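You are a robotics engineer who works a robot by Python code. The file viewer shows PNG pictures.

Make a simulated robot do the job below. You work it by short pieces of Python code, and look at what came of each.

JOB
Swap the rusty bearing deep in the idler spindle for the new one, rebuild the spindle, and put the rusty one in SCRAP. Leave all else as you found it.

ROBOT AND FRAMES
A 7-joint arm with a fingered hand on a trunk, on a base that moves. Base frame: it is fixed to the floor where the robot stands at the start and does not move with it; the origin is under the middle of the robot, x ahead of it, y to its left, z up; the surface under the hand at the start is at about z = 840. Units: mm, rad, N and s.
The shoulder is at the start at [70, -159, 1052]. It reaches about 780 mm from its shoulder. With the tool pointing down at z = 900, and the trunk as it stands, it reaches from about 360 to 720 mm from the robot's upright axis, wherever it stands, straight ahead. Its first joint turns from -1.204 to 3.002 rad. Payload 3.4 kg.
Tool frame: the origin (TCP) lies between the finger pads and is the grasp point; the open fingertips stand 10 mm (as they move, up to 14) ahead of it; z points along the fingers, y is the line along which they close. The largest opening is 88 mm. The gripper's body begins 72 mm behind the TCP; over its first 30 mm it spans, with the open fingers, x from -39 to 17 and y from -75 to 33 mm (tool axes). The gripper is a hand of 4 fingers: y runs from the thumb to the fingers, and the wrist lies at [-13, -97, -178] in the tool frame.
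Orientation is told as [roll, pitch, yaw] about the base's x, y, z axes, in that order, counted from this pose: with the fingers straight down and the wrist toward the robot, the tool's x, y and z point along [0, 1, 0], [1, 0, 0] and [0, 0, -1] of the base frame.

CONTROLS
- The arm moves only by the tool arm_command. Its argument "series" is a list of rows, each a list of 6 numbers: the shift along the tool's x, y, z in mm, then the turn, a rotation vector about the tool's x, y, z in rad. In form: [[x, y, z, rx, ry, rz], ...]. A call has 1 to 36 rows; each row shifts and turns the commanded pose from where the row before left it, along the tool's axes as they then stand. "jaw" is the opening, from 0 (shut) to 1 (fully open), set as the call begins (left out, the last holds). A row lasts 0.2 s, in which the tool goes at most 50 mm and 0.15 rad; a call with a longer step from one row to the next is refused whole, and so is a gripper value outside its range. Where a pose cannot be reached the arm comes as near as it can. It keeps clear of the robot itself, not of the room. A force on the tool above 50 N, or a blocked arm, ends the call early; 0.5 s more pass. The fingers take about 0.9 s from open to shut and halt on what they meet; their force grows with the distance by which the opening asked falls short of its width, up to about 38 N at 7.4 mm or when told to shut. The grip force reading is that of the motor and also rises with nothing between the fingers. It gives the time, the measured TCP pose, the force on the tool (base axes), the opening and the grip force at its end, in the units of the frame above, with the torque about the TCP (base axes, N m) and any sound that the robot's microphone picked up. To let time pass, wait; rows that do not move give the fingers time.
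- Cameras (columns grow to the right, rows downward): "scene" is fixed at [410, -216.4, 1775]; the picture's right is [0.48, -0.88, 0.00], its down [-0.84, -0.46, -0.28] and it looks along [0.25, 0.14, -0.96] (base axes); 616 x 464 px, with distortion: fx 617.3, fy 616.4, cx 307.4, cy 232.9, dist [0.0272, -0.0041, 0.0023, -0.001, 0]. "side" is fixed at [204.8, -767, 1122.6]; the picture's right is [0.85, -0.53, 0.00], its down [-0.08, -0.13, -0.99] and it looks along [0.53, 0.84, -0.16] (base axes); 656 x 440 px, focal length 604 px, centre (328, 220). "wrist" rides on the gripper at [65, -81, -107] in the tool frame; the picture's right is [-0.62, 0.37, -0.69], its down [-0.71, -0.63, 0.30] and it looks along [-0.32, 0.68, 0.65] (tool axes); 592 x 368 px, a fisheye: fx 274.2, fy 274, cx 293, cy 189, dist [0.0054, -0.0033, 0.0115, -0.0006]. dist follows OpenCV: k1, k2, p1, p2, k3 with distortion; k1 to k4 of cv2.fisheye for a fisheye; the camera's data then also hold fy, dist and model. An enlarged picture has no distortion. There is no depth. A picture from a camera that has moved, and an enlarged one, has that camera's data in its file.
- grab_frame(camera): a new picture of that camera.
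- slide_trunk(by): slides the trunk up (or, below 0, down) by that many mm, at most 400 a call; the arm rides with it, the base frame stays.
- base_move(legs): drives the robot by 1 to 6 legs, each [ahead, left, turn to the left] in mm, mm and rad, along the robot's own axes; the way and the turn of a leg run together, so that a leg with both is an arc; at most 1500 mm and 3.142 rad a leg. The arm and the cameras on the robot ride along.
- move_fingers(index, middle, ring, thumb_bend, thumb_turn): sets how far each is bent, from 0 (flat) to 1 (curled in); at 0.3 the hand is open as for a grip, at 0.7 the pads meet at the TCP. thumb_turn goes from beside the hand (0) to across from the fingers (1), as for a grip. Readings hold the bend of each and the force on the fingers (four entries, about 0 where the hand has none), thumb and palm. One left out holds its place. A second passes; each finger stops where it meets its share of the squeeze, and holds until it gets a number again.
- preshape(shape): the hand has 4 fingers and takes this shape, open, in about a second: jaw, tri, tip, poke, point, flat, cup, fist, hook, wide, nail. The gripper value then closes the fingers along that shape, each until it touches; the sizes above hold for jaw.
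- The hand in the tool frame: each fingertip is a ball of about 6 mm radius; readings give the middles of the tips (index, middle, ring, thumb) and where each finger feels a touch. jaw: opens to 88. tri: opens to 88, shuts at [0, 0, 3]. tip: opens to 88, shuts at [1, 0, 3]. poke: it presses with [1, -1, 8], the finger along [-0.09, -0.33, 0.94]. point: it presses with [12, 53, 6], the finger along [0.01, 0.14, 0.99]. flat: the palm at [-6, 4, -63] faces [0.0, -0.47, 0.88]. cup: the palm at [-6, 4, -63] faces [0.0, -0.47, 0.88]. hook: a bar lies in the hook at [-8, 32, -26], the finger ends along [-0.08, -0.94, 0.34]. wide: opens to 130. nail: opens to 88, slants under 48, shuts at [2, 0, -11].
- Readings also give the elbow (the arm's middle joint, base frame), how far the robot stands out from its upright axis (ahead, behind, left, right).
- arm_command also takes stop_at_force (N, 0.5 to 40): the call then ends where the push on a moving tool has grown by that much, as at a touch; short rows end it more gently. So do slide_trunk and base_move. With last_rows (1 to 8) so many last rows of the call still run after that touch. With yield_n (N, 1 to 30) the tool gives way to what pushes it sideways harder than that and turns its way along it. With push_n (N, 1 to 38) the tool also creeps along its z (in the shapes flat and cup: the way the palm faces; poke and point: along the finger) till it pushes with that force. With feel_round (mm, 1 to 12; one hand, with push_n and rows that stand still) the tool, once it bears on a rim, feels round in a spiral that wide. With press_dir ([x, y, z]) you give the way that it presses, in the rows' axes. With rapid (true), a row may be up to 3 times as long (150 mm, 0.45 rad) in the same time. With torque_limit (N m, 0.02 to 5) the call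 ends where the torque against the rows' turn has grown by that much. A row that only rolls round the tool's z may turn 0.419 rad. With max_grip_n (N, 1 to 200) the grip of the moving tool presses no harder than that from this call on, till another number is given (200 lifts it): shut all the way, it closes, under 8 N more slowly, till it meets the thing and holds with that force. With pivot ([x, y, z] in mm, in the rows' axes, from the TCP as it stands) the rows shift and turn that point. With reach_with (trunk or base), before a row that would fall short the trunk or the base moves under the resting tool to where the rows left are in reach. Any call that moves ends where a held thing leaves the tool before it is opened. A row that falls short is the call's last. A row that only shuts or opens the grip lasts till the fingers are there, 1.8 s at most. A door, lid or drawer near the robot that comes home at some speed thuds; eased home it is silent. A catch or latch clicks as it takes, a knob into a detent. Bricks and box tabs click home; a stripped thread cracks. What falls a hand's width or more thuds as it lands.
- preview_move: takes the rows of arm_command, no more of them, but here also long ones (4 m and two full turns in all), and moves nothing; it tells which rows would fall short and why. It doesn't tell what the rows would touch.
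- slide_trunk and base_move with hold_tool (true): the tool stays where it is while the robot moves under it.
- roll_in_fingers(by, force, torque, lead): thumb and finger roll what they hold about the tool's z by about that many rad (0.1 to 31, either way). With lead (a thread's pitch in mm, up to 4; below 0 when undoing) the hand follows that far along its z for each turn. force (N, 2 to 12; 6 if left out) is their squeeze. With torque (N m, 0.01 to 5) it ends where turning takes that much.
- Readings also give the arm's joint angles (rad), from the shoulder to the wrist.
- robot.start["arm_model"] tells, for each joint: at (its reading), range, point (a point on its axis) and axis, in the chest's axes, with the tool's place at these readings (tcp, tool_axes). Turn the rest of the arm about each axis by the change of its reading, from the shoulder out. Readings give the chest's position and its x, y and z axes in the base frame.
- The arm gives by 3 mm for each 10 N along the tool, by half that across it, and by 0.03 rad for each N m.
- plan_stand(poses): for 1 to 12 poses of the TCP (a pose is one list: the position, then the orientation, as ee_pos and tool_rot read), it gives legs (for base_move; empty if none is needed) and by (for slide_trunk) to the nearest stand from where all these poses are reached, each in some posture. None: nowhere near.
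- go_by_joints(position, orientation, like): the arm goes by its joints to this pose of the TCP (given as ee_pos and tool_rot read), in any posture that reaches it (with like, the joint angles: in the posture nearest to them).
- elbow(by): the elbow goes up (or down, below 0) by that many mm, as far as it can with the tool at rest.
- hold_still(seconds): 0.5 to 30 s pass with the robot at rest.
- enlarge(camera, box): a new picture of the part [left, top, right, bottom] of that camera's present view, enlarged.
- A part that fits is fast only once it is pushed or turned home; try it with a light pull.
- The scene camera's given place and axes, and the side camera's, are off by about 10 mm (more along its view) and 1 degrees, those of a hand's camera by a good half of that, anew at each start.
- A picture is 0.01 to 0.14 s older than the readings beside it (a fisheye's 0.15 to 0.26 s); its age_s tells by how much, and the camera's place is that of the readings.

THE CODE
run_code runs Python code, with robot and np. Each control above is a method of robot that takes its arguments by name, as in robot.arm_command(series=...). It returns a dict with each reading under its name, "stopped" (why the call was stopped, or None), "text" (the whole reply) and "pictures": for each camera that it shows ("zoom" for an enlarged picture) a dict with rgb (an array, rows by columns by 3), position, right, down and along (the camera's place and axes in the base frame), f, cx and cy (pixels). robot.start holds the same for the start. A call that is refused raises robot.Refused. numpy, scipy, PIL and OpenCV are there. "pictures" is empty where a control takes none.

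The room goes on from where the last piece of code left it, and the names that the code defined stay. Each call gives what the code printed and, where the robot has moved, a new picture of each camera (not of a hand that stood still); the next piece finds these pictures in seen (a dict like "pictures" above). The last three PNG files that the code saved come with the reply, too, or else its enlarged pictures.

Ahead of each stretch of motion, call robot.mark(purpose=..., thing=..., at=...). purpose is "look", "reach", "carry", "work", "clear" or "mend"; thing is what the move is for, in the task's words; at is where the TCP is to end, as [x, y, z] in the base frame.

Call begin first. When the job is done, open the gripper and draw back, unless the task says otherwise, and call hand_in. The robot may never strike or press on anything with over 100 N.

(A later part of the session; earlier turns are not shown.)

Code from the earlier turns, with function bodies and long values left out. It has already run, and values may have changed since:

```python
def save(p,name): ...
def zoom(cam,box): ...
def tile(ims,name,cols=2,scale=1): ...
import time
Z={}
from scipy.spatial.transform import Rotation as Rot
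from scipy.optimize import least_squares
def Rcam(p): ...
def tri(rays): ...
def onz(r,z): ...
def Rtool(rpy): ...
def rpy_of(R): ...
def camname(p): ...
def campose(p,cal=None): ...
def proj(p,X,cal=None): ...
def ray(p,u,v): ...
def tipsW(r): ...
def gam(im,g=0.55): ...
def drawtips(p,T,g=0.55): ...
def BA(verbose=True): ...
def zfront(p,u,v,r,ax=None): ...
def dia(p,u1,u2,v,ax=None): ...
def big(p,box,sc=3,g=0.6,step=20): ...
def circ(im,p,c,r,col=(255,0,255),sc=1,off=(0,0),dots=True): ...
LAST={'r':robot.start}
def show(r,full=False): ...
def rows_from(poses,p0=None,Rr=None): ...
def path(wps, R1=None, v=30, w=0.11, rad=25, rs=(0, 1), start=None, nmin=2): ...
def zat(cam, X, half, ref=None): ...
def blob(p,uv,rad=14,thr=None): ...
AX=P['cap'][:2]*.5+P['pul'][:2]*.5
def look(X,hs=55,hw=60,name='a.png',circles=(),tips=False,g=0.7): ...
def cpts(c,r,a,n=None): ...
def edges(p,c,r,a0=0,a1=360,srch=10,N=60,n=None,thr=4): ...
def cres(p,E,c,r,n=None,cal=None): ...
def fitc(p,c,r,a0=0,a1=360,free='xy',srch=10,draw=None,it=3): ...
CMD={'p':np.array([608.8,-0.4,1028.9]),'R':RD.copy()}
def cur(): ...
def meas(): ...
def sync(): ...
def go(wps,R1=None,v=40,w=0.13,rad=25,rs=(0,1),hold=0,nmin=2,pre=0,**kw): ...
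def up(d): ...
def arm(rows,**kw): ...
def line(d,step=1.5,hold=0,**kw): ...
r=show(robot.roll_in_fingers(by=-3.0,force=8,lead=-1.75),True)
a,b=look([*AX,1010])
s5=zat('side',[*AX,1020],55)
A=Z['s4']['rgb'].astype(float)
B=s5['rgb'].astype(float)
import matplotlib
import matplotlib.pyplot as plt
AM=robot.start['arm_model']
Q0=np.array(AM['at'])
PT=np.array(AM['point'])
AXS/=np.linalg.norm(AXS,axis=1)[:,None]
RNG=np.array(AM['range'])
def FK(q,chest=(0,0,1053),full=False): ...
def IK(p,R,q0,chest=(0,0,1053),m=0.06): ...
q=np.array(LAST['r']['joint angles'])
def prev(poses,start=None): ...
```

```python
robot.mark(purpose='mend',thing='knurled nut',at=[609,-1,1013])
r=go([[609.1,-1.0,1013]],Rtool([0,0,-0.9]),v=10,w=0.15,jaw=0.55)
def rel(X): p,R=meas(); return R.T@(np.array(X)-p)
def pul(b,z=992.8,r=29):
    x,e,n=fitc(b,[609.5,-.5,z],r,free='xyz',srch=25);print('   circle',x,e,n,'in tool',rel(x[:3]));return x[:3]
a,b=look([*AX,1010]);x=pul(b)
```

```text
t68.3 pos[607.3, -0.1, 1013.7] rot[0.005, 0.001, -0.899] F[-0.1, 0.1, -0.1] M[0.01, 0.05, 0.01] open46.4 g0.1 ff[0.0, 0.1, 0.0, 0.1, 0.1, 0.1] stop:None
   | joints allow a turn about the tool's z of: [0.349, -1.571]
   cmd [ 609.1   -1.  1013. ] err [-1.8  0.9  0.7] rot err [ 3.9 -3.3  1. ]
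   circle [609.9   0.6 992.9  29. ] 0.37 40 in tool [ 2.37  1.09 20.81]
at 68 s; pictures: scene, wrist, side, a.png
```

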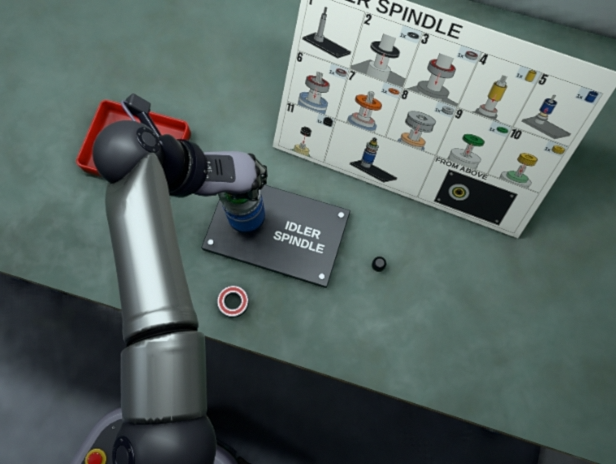

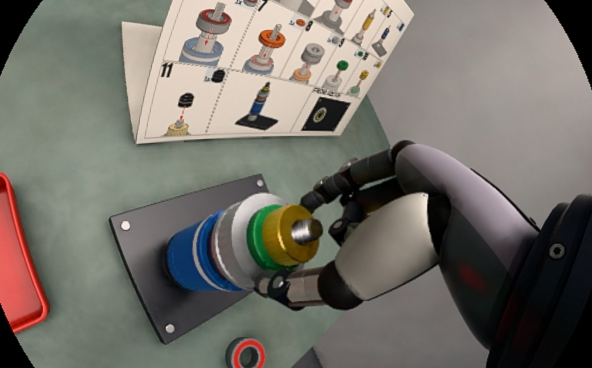

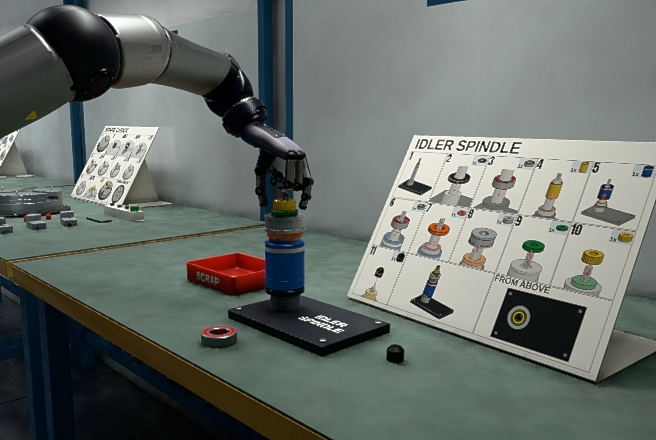

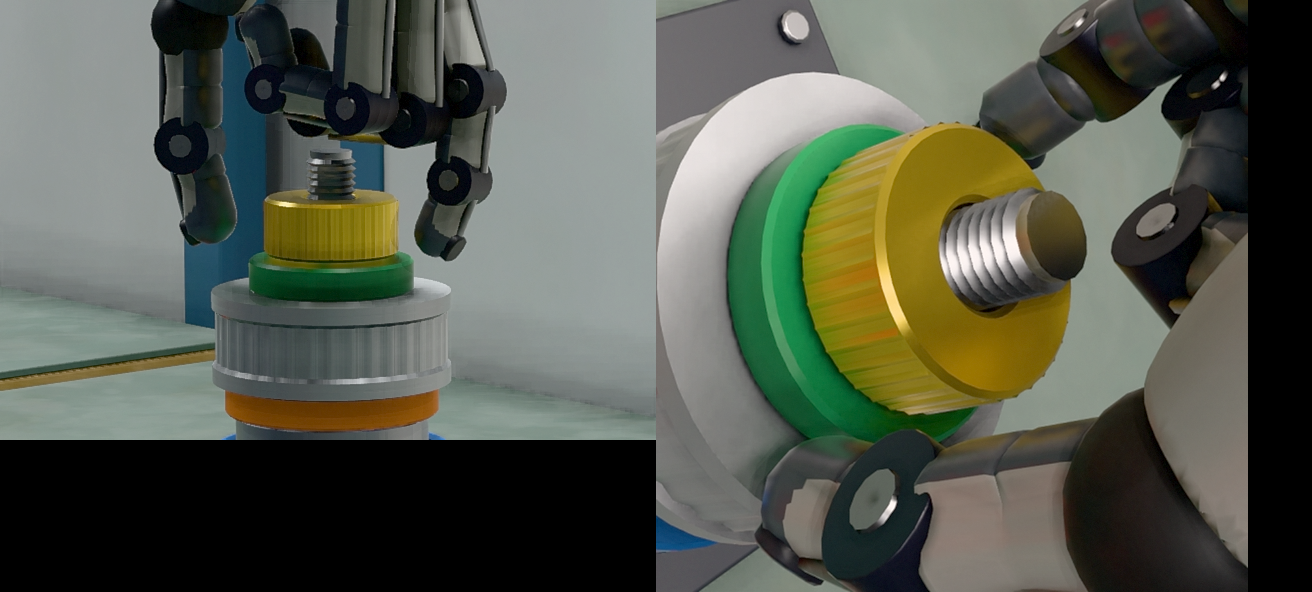

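```python
robot.mark(purpose='work',thing='knurled nut',at=[610,0,1013])
r=arm([[2.0,0.3,0.3,0,0,0]])
r=arm([[0]*6],jaw=0,max_grip_n=28)
print(r['fingertips'])
r=arm([[0,0,0,0,0,-0.06]]*5,torque_limit=0.9)
a,b=look([*AX,1010]);x=pul(b)
```

```text
t68.8 pos[608.5, 0.4, 1013.4] rot[0.006, 0.004, -0.897] F[-0.7, 0.6, 0.6] M[-0.02, 0.0, -0.01] open46.4 g0.1 ff[0.0, 0.1, 0.0, 0.1, 0.1, 0.0] stop:None
   | joints allow a turn about the tool's z of: [0.349, -1.571]
   cmd [ 610.85    0.01 1012.7 ] err [-2.35  0.39  0.7 ] rot err [ 6.9 -2.2  3. ]
t70.6 pos[608.7, 0.5, 1013.0] rot[0.006, 0.004, -0.897] F[0.9, 0.1, 0.2] M[-0.01, -0.02, 0.03] open23.4 g28.7 ff[26.8, 0.0, 0.0, 0.0, 26.5, 0.0] stop:None
   | mean force: [0.18, -0.13, 0.01]
   | touch: [[0.2, 17.1, 2.7], -, -, [-0.2, -14.9, 2.0]]
   | joints allow a turn about the tool's z of: [0.349, -1.571]
   cmd [ 610.85    0.01 1012.7 ] err [-2.15  0.49  0.3 ] rot err [ 6.9 -2.2  3. ]
[[-0.2, 19.5, 3.2], [-7.8, -2.5, -44.9], [-20.7, -5.8, -51.6], [-0.4, -18.0, 1.9]]
t72.2 pos[607.2, -2.5, 1012.7] rot[0.006, 0.0, -0.606] F[-3.3, -3.2, 0.6] M[-0.03, 0.03, -0.28] open22.9 g27.8 ff[26.8, 0.0, 0.0, 0.0, 26.8, 0.1] stop:None
   | touch: [[-0.1, 16.6, 2.4], -, -, [4.8, -15.0, 2.8]]
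   | joints allow a turn about the tool's z of: [0.524, -1.222]
   cmd [ 610.85    0.01 1012.7 ] err [-3.65 -2.51  0.  ] rot err [ 4.9 -3.4 -6. ]
   circle [611.57  -0.22 992.78  29.  ] 0.39 47 in tool [ 4.24  2.3  19.94]
at 72 s; pictures: scene, wrist, side, a.png
```

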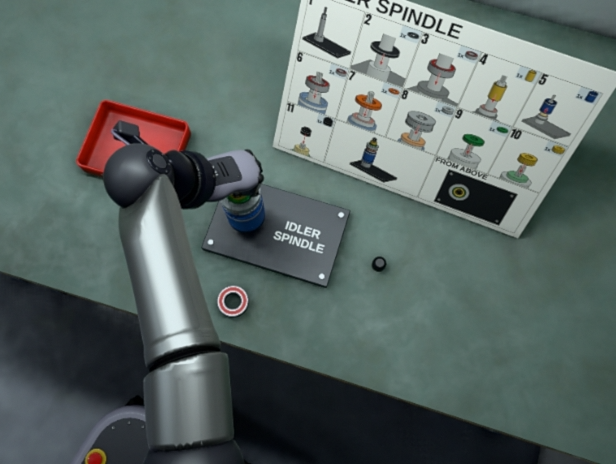

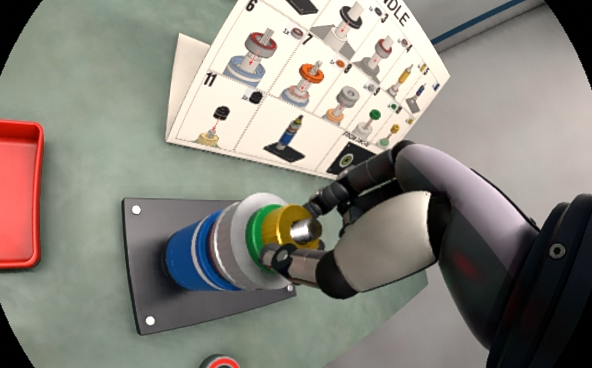

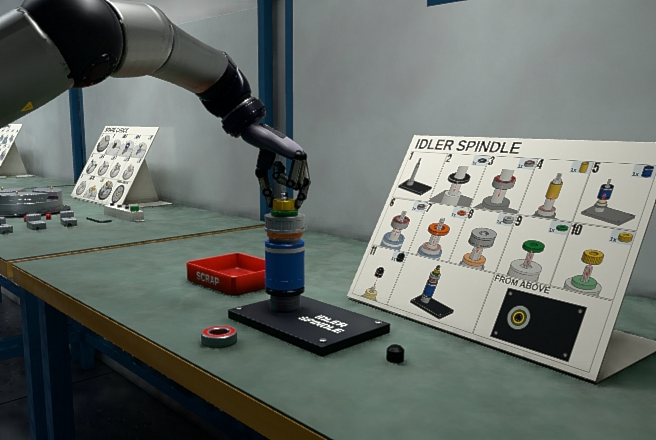

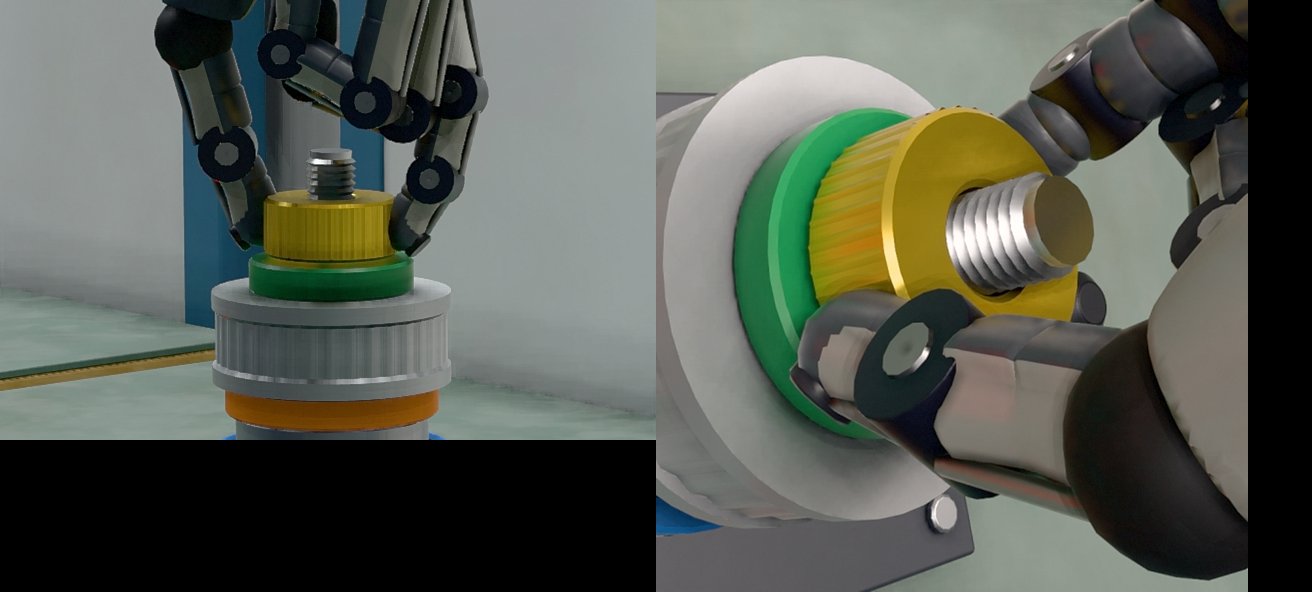

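```python
def nutview(name='b.png',ref=None):
    s=zat('side',[*AX,1020],55)
    tile([big(ref or Z['s4'],(245,150,415,330),4),big(s,(245,150,415,330),4)],name);return s
s6=nutview('b.png')
r=arm([[0,0,0,0,0,-0.06]]*4,torque_limit=0.7);print(r['fingertips'],r['bend'])
a,b=look([*AX,1010]);x=pul(b);s7=nutview('c.png')
```

```text
t73.6 pos[609.8, 2.7, 1013.3] rot[0.003, -0.006, -0.363] F[0.4, 3.2, 0.0] M[-0.03, -0.1, -0.05] open22.6 g28.2 ff[26.3, 0.1, 0.0, 0.0, 25.2, 0.0] stop:None
   | touch: [[-0.3, 16.0, 3.8], -, -, [-6.9, -14.5, 1.1]]
   | joints allow a turn about the tool's z of: [0.873, -1.047]
   cmd [ 610.85    0.01 1012.7 ] err [-1.05  2.69  0.6 ] rot err [ 0.7 -6.7 -3. ]
[[1.0, 18.3, 3.0], [-8.1, -2.9, -48.2], [-20.9, -4.9, -54.8], [-7.8, -18.2, 1.1]] [0.58, 1.0, 1.0, 0.6, 1.0]
   circle [610.28   1.97 993.33  29.  ] 0.38 44 in tool [-0.57  0.59 19.98]
at 74 s; pictures: scene, wrist, side, b.png, a.png, c.png
```

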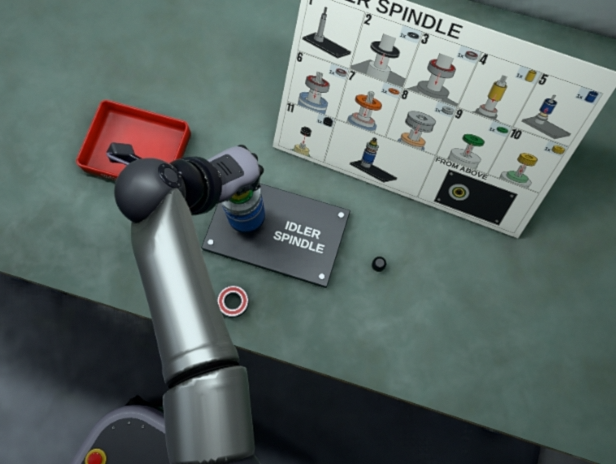

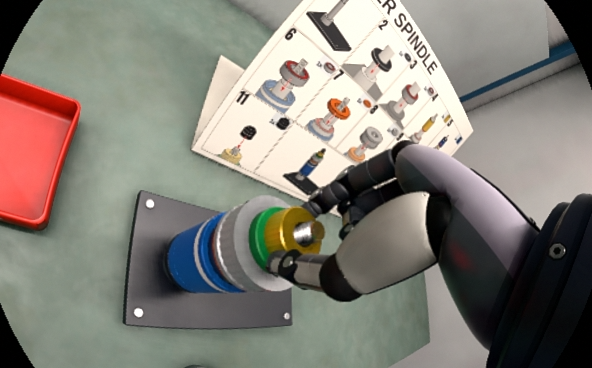

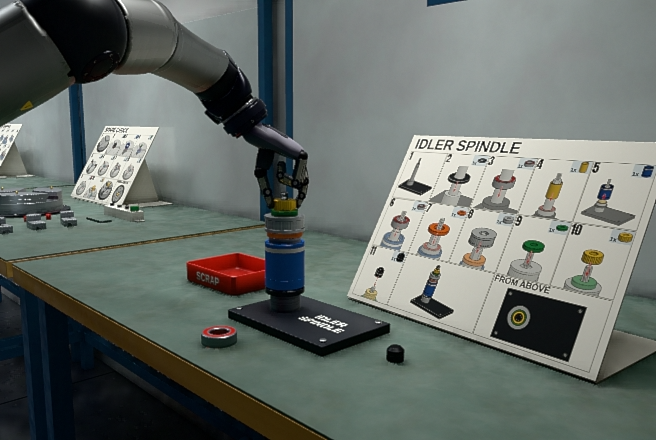

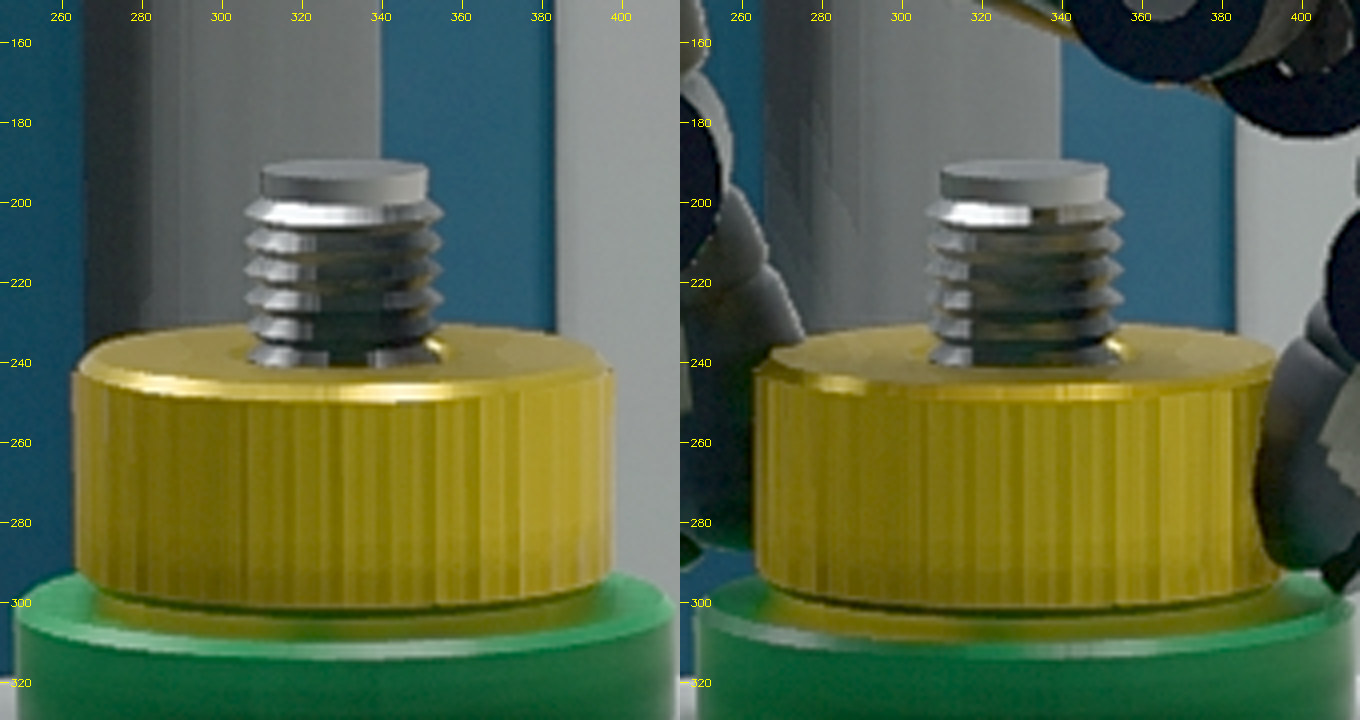

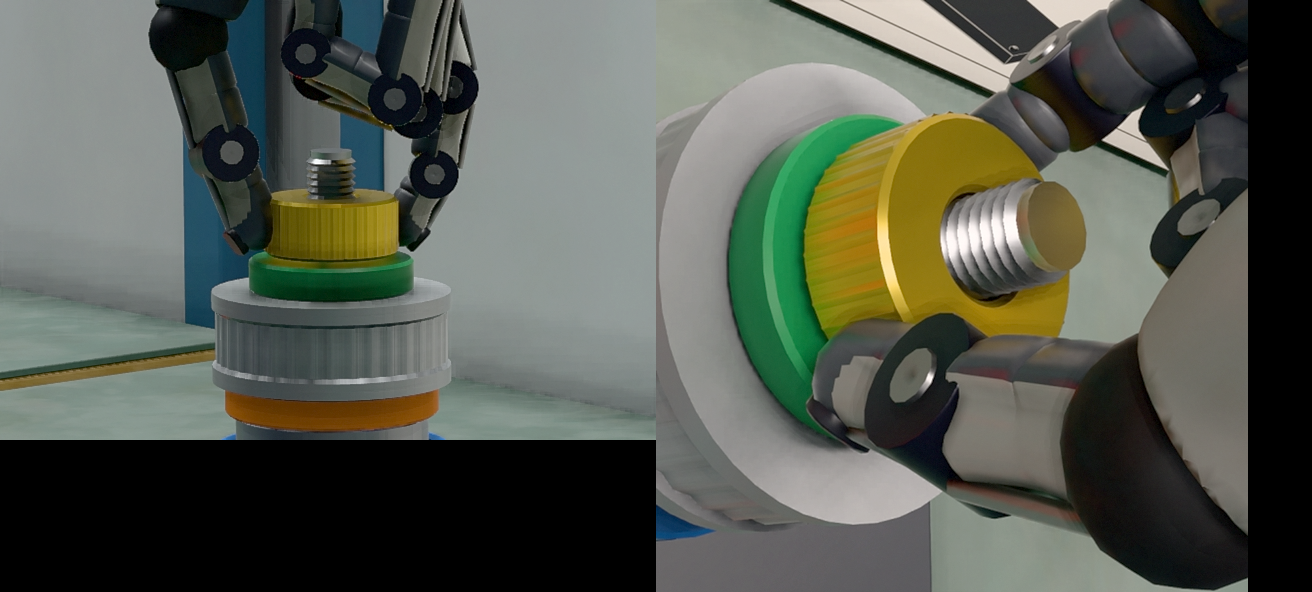

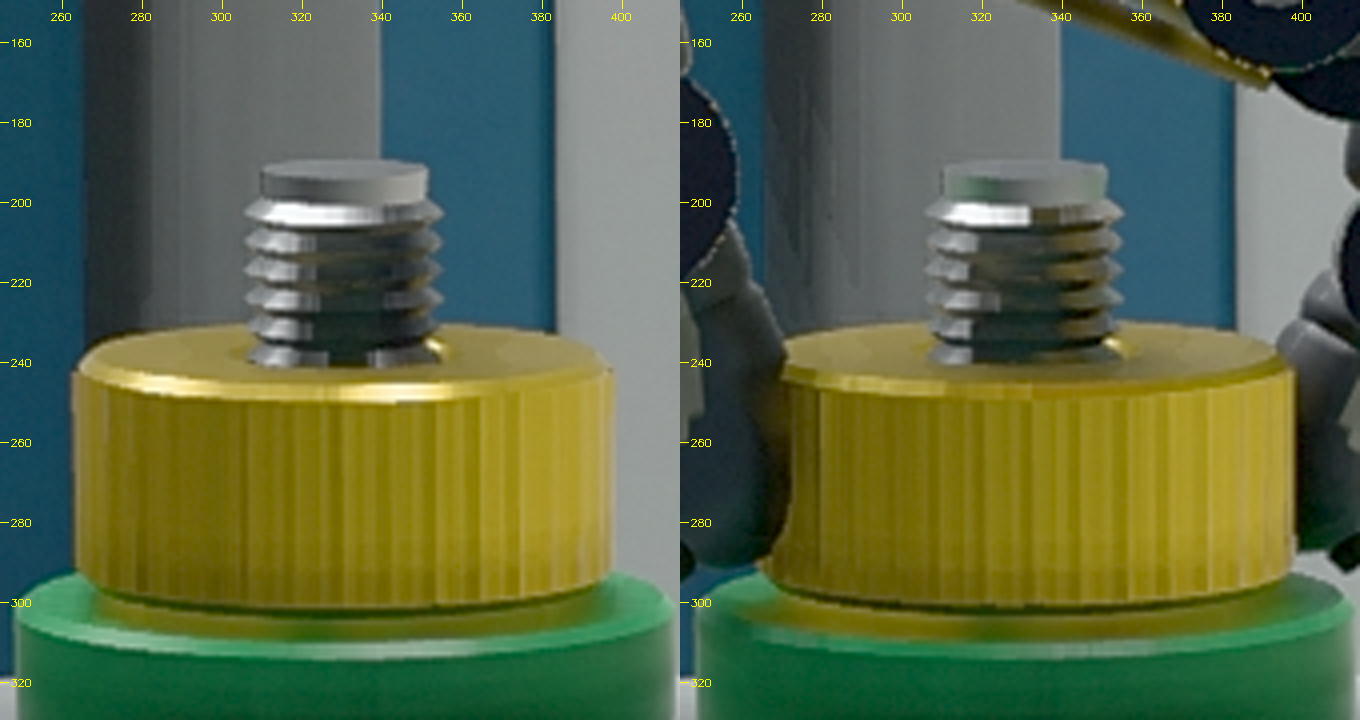

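```python
def yaw(): return rpy_of(CMD['R'])[2]
def turn_rows(d,dz=0,dxy=(0,0),step=0.36):
    # turn about the upright axis by d (anticlockwise from above > 0), eased
    n=2
    while True:
        t=np.arange(0,n+1)/n;e=.55*t+.45*t*t*(3-2*t)
        if np.diff(e).max()*abs(d)<=step: break
        n+=1
    p,R=cur();poses=[(p+np.array([dxy[0],dxy[1],dz])*x,Rot.from_euler('z',d*x).as_matrix()@R) for x in e[1:]]
    rows=rows_from(poses)
    for x in rows: x[3]=x[4]=0.
    return rows
r=arm([[0,0,0,0,0,-0.15]]*6,jaw=0,max_grip_n=10,torque_limit=0.4);print(r['fingertips'],r['bend'])
a,b=look([*AX,1010]);x=pul(b);s7=nutview('c.png')
```

```text
t75.4 pos[610.1, -1.5, 1014.0] rot[0.003, -0.006, 0.535] F[-1.5, 0.2, 0.4] M[0.01, -0.02, -0.04] open25.3 g10.3 ff[9.1, 0.0, 0.0, 0.1, 10.4, 0.1] stop:None
   | touch: [[0.5, 15.8, 2.6], -, -, [1.1, -15.3, 2.4]]
   | joints allow a turn about the tool's z of: [1.745, 0.0]
   cmd [ 610.85    0.01 1012.7 ] err [-0.75 -1.51  1.3 ] rot err [ 5.6 -3.6 -5. ]
[[1.0, 18.3, 3.0], [-8.1, -2.9, -48.2], [-21.4, -2.4, -55.0], [0.0, -19.8, 1.8]] [0.58, 1.0, 1.0, 0.58, 1.0]
   circle [609.33  -1.61 993.51  29.  ] 0.32 46 in tool [ 0.23 -0.84 20.49]
at 75 s; pictures: scene, wrist, side, a.png, c.png
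```

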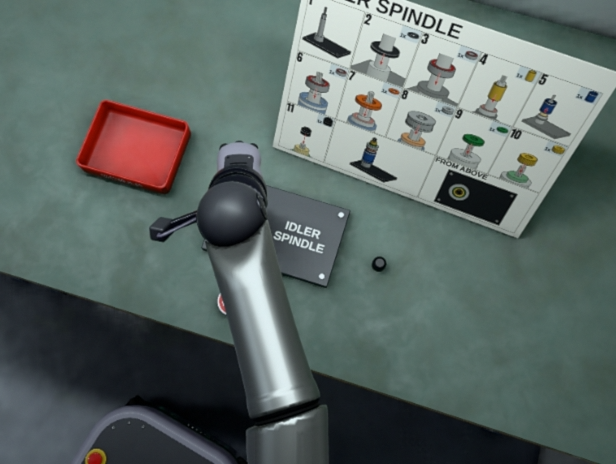

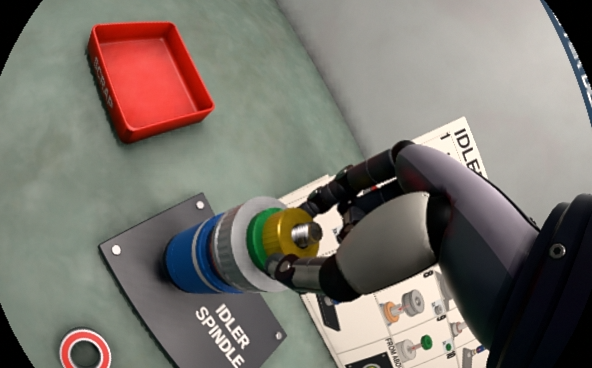

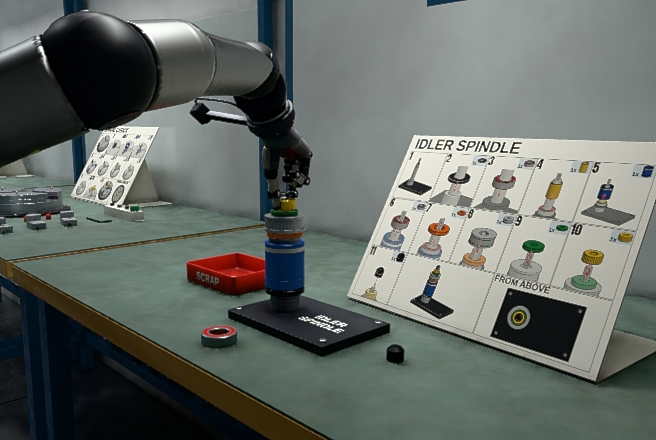

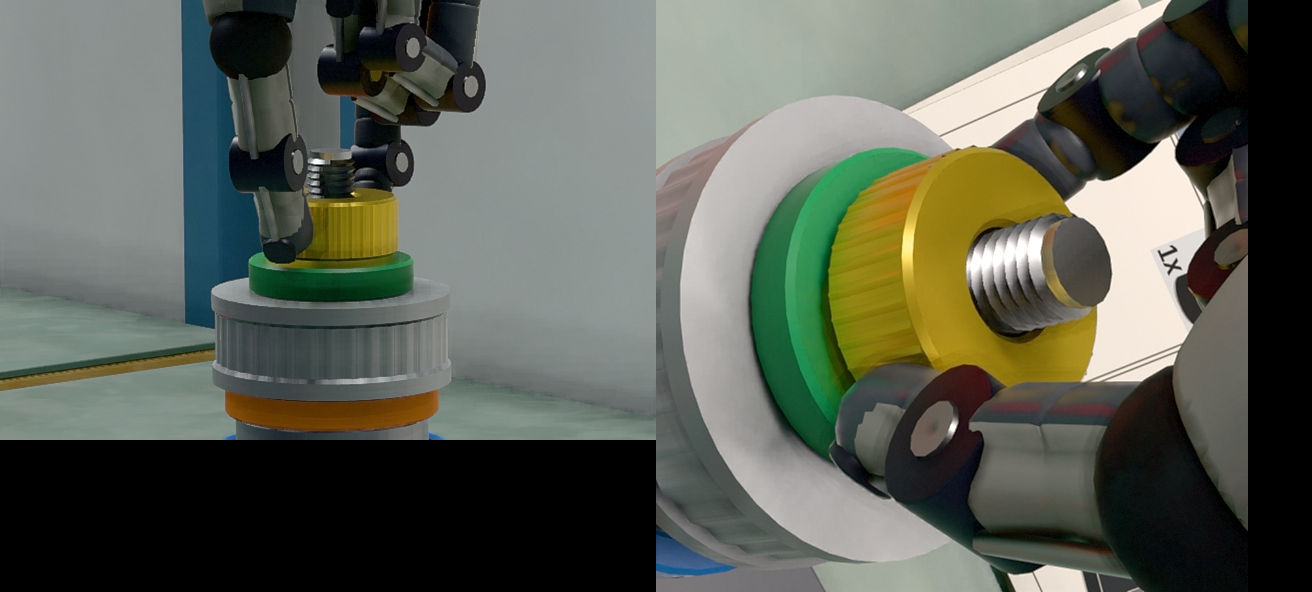

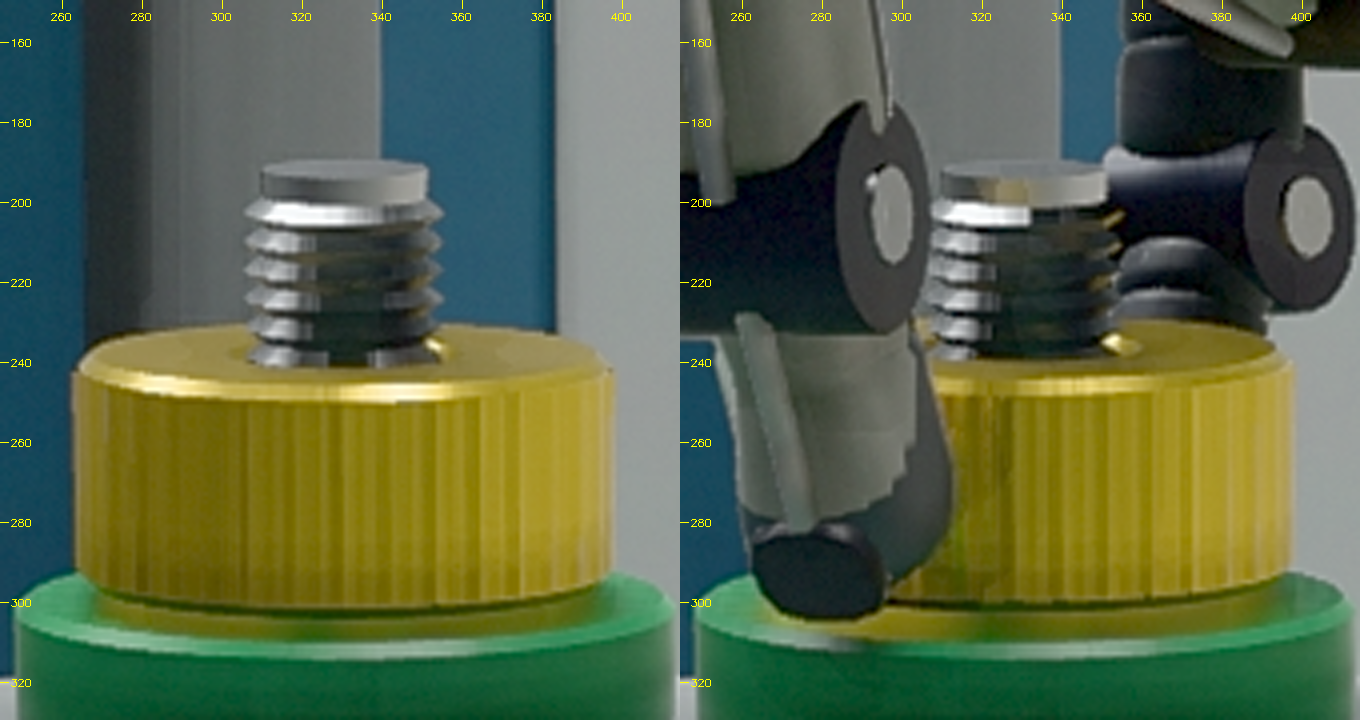

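```python
q=np.array(LAST['r']['joint angles'])
def yawrange(ch,z=1020):
    q0=q.copy()
    for t in np.linspace(0,1,5): q0,e=IK(np.array([609,-1,z]),Rtool([0,0,.5*(1-t)]),q0,np.array([0,0,1053])*(1-t)+t*np.array(ch))
    out=[]
    for sg in(1,-1):
        qq=q0.copy();last=0
        for y in np.arange(0.1,3.2,.1)*sg:
            qn,e=IK(np.array([609,-1,z]),Rtool([0,0,y]),qq,ch,m=0.1)
            if e>1 or abs(qn-qq).max()>.3:break
            qq=qn;last=y
        out.append((round(last,1),qq))
    return out
for dx in(0,60,120):
    for dz in(0,80,150):
        o=yawrange((dx,0,1053+dz));print(dx,dz,o[0][0],o[1][0],o[0][1],o[1][1])
```

```text
0 0 0.5 -1.2 [ 2.06  0.43  1.28  1.28  1.8   1.01 -2.79] [ 2.02 -0.23  0.95  0.51  1.77  1.79 -1.41]
0 80 0.6 -1.4 [ 1.93  0.47  1.23  1.37  1.74  0.85 -2.85] [ 1.83 -0.3   0.93  0.38  1.72  1.81 -1.22]
0 150 0.6 -1.4 [ 1.83  0.47  1.15  1.39  1.64  0.71 -2.78] [ 1.72 -0.25  0.98  0.49  1.63  1.72 -1.09]
60 0 0.7 -1.6 [ 2.1   0.59  1.31  1.56  1.84  0.99 -2.87] [ 2.19 -0.24  0.72  0.75  2.17  1.91 -0.96]
60 80 0.7 -1.8 [ 2.01  0.61  1.2   1.67  1.7   0.82 -2.78] [ 2.   -0.23  0.77  0.72  2.12  1.91 -0.69]
60 150 0.8 -2.0 [ 1.89  0.61  1.13  1.66  1.66  0.67 -2.89] [ 1.79 -0.29  0.7   0.54  2.18  1.91 -0.55]
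120 0 0.8 -1.9 [ 2.16  0.71  1.31  1.82  1.85  0.98 -2.83] [ 2.37 -0.23  0.62  1.02  2.51  1.91 -0.61]
120 80 0.9 -2.4 [ 1.98  0.75  1.28  1.89  1.71  0.85 -2.9 ] [ 2.15 -0.24  0.52  0.91  2.72  1.91 -0.16]
120 150 0.9 -3.1 [ 1.99  0.7   1.05  1.91  1.6   0.62 -2.83] [1.84 0.02 0.91 0.85 2.59 1.83 0.61]
at 75 s; pictures: none, as the robot has not moved
```

```python
import io,contextlib
def quiet(f,*a,**k):
    with contextlib.redirect_stdout(io.StringIO()): return f(*a,**k)
SB=[232,160,342,234]
def nutz():
    p=zoom('side',SB);im=p['rgb'].astype(float)
    u=int(proj(p,[*AX,1010])[0])+22
    c=im[:,u-8:u+8].mean(1);yel=(c[:,0]>1.8*c[:,2]+10)&(c[:,0]>.9*c[:,1])
    idx=np.nonzero(yel)[0];runs=np.split(idx,np.nonzero(np.diff(idx)>1)[0]+1);run=max(runs,key=len)
    return round(zfront(p,u,run[0],-15),2),round(zfront(p,u,run[-1],15),2),p
print(nutz()[:2])
YL,YH=-1.08,0.52
def brief(tag):
    r=LAST['r'];tl=[l for l in r['text'].split('\n') if l.startswith(('touch','heard'))]
    print(tag,r['time'],r['ee_pos'],'yaw',r['tool_rot'][2],'F',r['contact_force'],'Mz',r['moment'][2],'op',r['opening'],'ff',r['finger forces'][0],r['finger forces'][4],tl,r['stopped'] or '')
quiet(arm,[[0]*6],jaw=0.52);brief('open')
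quiet(arm,turn_rows(YL-yaw(),dz=0.3));brief('back')
quiet(arm,[[0]*6],jaw=0,max_grip_n=10);brief('shut')
quiet(arm,turn_rows(YH-yaw(),dz=0.45));brief('turn')
print(nutz()[:2])
a,b=look([*AX,1010]);x=pul(b)
```

```text
(np.float64(1015.89), np.float64(1003.32))
open 76.9 [610.6, -1.4, 1014.0] yaw 0.535 F [0.6, -0.1, -0.4] Mz 0.03 op 45.8 ff 0.1 0.0 [] 
back 79.0 [609.7, 0.6, 1013.6] yaw -1.08 F [-0.8, -0.7, 0.8] Mz 0.0 op 45.7 ff 0.1 0.0 [] 
shut 80.4 [608.9, -1.3, 1013.1] yaw -1.08 F [0.4, -1.1, 0.7] Mz 0.02 op 27.4 ff 8.8 7.5 ['touch: [[0.5, 15.3, 2.0], -, -, [1.3, -16.1, 2.5]]'] 
turn 82.2 [610.3, -0.7, 1014.2] yaw 0.519 F [-1.2, -0.6, -0.1] Mz -0.03 op 25.7 ff 8.4 9.5 ['touch: [[0.1, 15.3, 1.9], -, -, [2.2, -16.4, 3.1]]'] 
(np.float64(1016.64), np.float64(1003.8))
   circle [611.    -0.32 992.79  29.  ] 0.34 45 in tool [ 0.05  0.71 21.41]
at 82 s; pictures: scene, wrist, side, a.png
```

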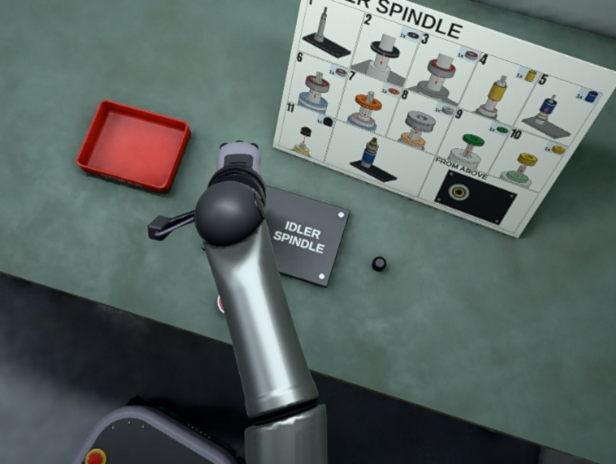

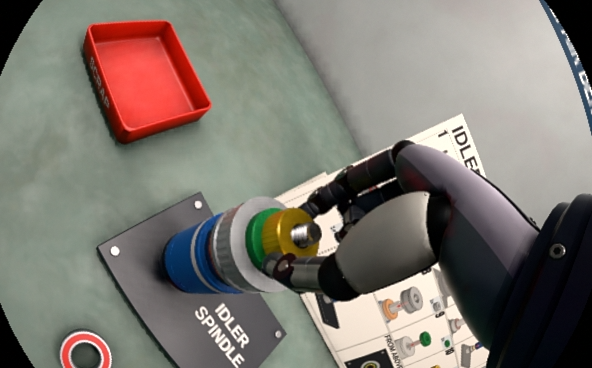

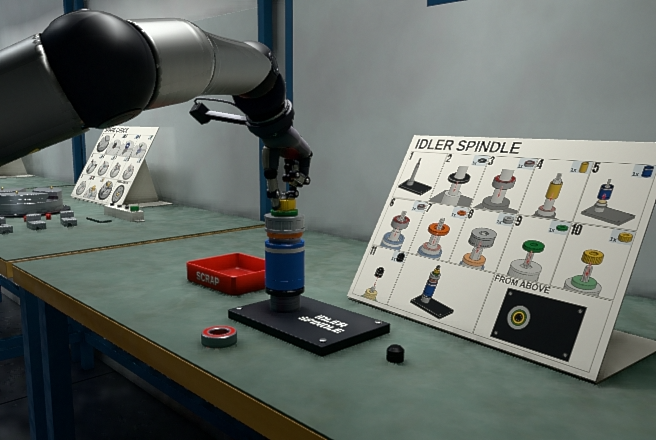

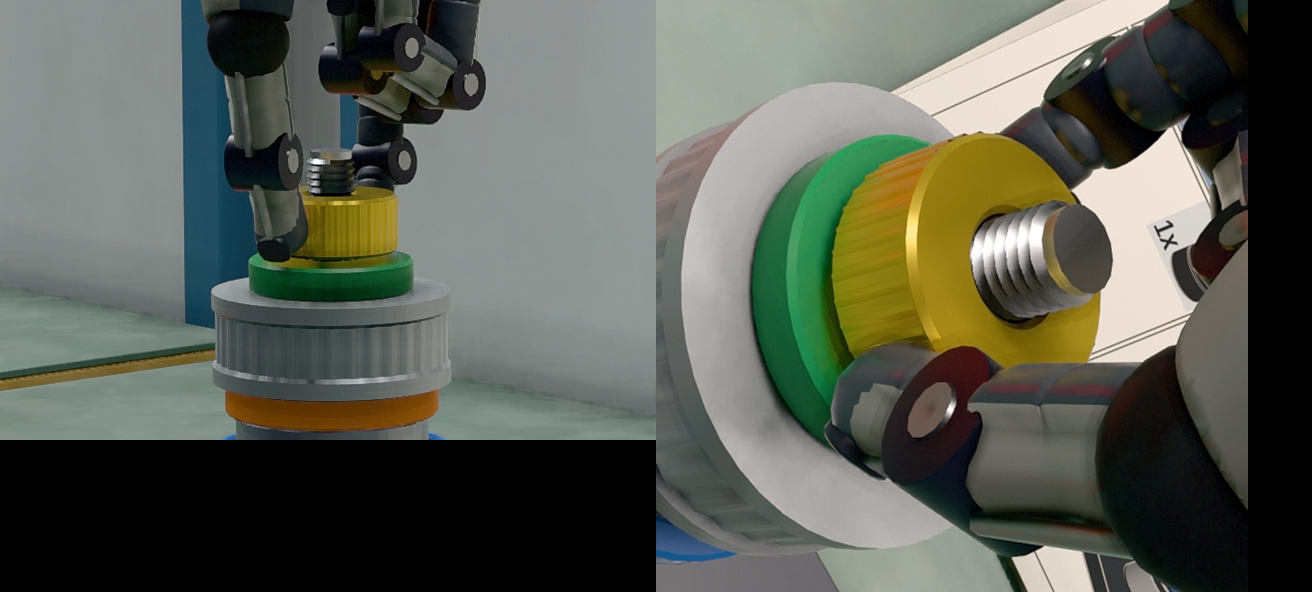

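```python
def nutz():
    p=zoom('side',SB);im=p['rgb'].astype(float)
    u=int(proj(p,[*AX,1010])[0])+40
    c=im[:,u-8:u+8].mean(1);yel=(c[:,0]>1.8*c[:,2]+10)&(c[:,0]>.9*c[:,1])
    idx=np.nonzero(yel)[0];runs=np.split(idx,np.nonzero(np.diff(idx)>1)[0]+1);run=max(runs,key=len)
    return float(round(zfront(p,u,run[0],-11.5),2)),float(round(zfront(p,u,run[-1],11.5),2)),p
print(nutz()[:2])
NS={'n':2,'z':CMD['p'][2],'top':nutz()[0]}
def undo_stroke(pull=1.2):
    dz=(YH-YL)/(2*np.pi)*1.75
    quiet(arm,[[0]*6]*3+turn_rows(YL-yaw(),dz=NS['z']-CMD['p'][2]),jaw=0.5)
    NS['z']+=dz
    quiet(arm,[[0]*6]*4+turn_rows(YH-yaw(),dz=dz+pull),jaw=0,max_grip_n=10)
    NS['n']+=1;t,bt,p=nutz();d=t-NS['top'];NS['top']=t
    brief(f"{NS['n']} top {t} bot {bt} d {d:.2f} |");return d
for i in range(7):
    d=undo_stroke()
    if LAST['r']['stopped'] or d>1.1 or d<0.1 or 'heard' in LAST['r']['text']: break
a,b=look([*AX,1015]);x=pul(b)
```

```text
(1017.29, 1001.82)
3 top 1017.54 bot 1001.82 d 0.25 | 88.7 [610.0, -0.2, 1014.7] yaw 0.518 F [0.8, 0.7, -1.7] Mz -0.02 op 24.2 ff 10.3 9.4 ['touch: [[0.1, 14.9, 4.2], -, -, [1.3, -16.3, 2.4]]'] 
4 top 1018.03 bot 1001.82 d 0.49 | 95.0 [609.8, -1.1, 1016.6] yaw 0.516 F [-1.3, -1.7, 0.1] Mz -0.02 op 26.7 ff 8.8 10.3 ['touch: [[1.6, 15.7, 3.1], -, -, [1.1, -16.1, 2.7]]'] 
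5 top 1018.52 bot 1004.96 d 0.49 | 101.6 [609.1, -0.4, 1016.6] yaw 0.522 F [-0.7, 1.7, -1.6] Mz -0.01 op 24.5 ff 9.6 9.3 ['touch: [[0.5, 14.9, 3.0], -, -, [0.1, -15.9, 3.3]]'] 
6 top 1019.01 bot 1005.44 d 0.49 | 108.2 [611.6, -0.3, 1016.0] yaw 0.518 F [-0.7, -1.2, -1.7] Mz -0.06 op 24.1 ff 9.7 10.9 ['touch: [[0.1, 14.8, 2.5], -, -, [0.9, -16.2, 3.3]]'] 
7 top 1019.51 bot 1005.93 d 0.50 | 114.9 [610.3, -0.2, 1017.1] yaw 0.516 F [0.7, -0.7, -1.4] Mz -0.02 op 25.5 ff 10.0 9.0 ['touch: [[-0.4, 15.1, 4.0], -, -, [0.2, -16.0, 2.2]]'] 
8 top 1020.0 bot 1006.41 d 0.49 | 121.3 [610.3, -0.2, 1019.1] yaw 0.522 F [-2.2, -0.4, -2.8] Mz -0.03 op 26.9 ff 8.0 9.6 ['touch: [[0.4, 15.8, 3.4], -, -, [0.7, -16.0, 2.2]]'] 
9 top 1020.25 bot 1006.89 d 0.25 | 128.0 [610.3, -0.5, 1018.3] yaw 0.519 F [-1.2, 0.4, -2.0] Mz -0.09 op 26.7 ff 8.8 9.8 ['touch: [[0.3, 15.0, 3.6], -, -, [0.9, -16.3, 1.6]]'] 
   circle [609.79  -2.15 994.52  29.  ] 0.38 45 in tool [-1.23 -1.43 23.77]
at 128 s; pictures: scene, wrist, side, a.png
```

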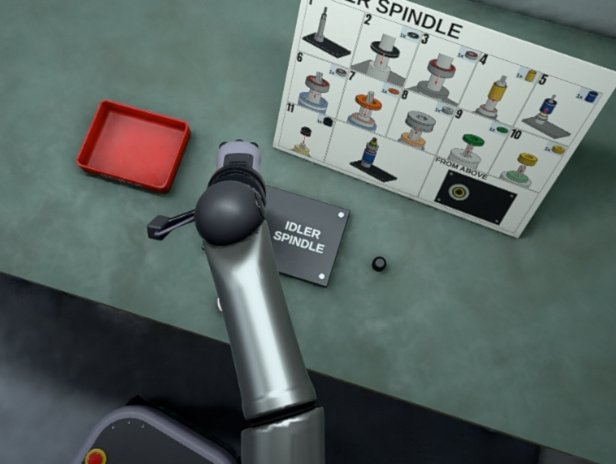

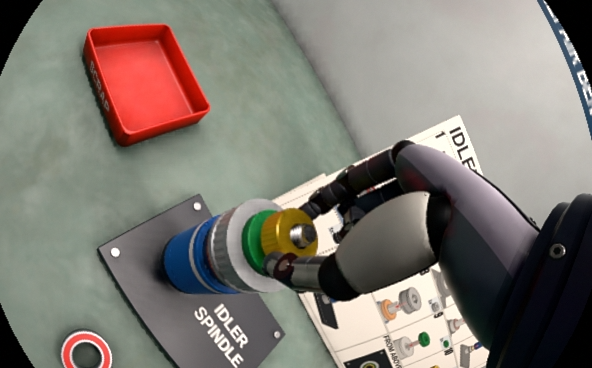

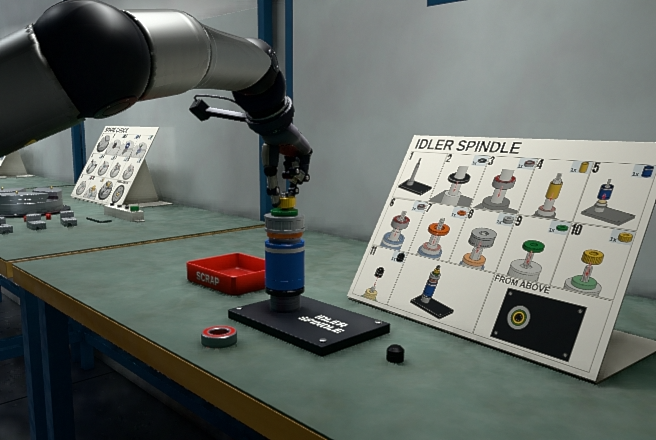

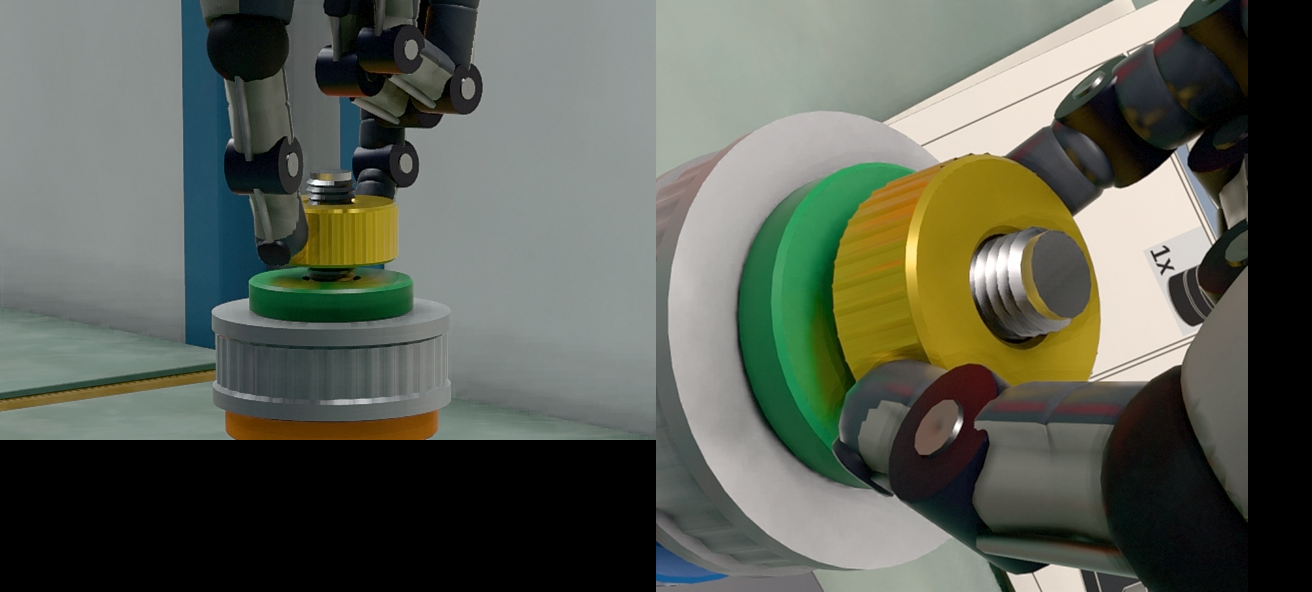

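```python
t0=time.time()
for i in range(12):
    d=undo_stroke()
    if LAST['r']['stopped'] or d>1.0 or d<0.1 or 'heard' in LAST['r']['text']: break
print(time.time()-t0)
a,b=look([*AX,1020]);x=pul(b)
```

```text
10 top 1020.74 bot 1007.13 d 0.49 | 135.1 [610.7, -1.0, 1017.3] yaw 0.516 F [1.3, 0.2, -1.7] Mz -0.04 op 26.7 ff 9.3 8.6 ['touch: [[0.2, 15.6, 3.5], -, -, [-0.2, -16.1, 2.2]]'] 
11 top 1021.23 bot 1007.61 d 0.49 | 142.4 [609.4, -0.7, 1018.8] yaw 0.523 F [1.0, 2.6, -1.4] Mz -0.06 op 23.9 ff 11.1 9.8 ['touch: [[-0.4, 15.1, 3.2], -, -, [0.0, -16.1, 3.2]]'] 
12 top 1021.48 bot 1008.1 d 0.25 | 148.9 [611.0, -1.2, 1020.8] yaw 0.521 F [0.6, 1.9, -2.0] Mz -0.01 op 24.4 ff 10.7 9.2 ['touch: [[-0.4, 14.9, 3.1], -, -, [1.0, -15.7, 2.8]]'] 
13 top 1021.97 bot 1008.58 d 0.49 | 155.5 [609.9, -0.2, 1020.6] yaw 0.515 F [0.9, 1.2, -2.7] Mz 0.0 op 23.1 ff 9.7 8.7 ['touch: [[0.4, 15.0, 4.4], -, -, [1.1, -16.2, 3.3]]'] 
14 top 1022.46 bot 1009.06 d 0.49 | 162.0 [611.1, -0.8, 1020.8] yaw 0.517 F [1.6, 0.2, -1.7] Mz -0.03 op 24.2 ff 10.7 9.4 ['touch: [[-0.5, 15.0, 4.2], -, -, [0.6, -16.8, 2.8]]'] 
15 top 1022.96 bot 1009.3 d 0.50 | 168.8 [609.9, 0.4, 1021.7] yaw 0.512 F [0.4, 0.2, -2.0] Mz -0.02 op 23.8 ff 10.8 10.5 ['touch: [[0.2, 15.8, 4.0], -, -, [0.9, -16.3, 3.2]]'] 
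16 top 1023.2 bot 1009.79 d 0.24 | 176.0 [610.5, -1.0, 1022.6] yaw 0.516 F [0.5, 0.6, -2.5] Mz -0.02 op 24.5 ff 10.0 9.5 ['touch: [[-0.3, 14.4, 3.4], -, -, [1.0, -16.4, 3.5]]'] 
17 top 1024.68 bot 1010.99 d 1.48 | 182.6 [609.3, -0.2, 1024.4] yaw 0.522 F [0.5, 2.1, 0.2] Mz -0.01 op 24.5 ff 10.7 9.1 ['touch: [[0.2, 14.5, 3.7], -, -, [0.1, -15.7, 2.4]]'] 
36.42532682418823
   circle [609.25  -0.86 993.49  29.  ] 0.27 36 in tool [-0.63 -0.56 30.9 ]
at 183 s; pictures: scene, wrist, side, a.png
```

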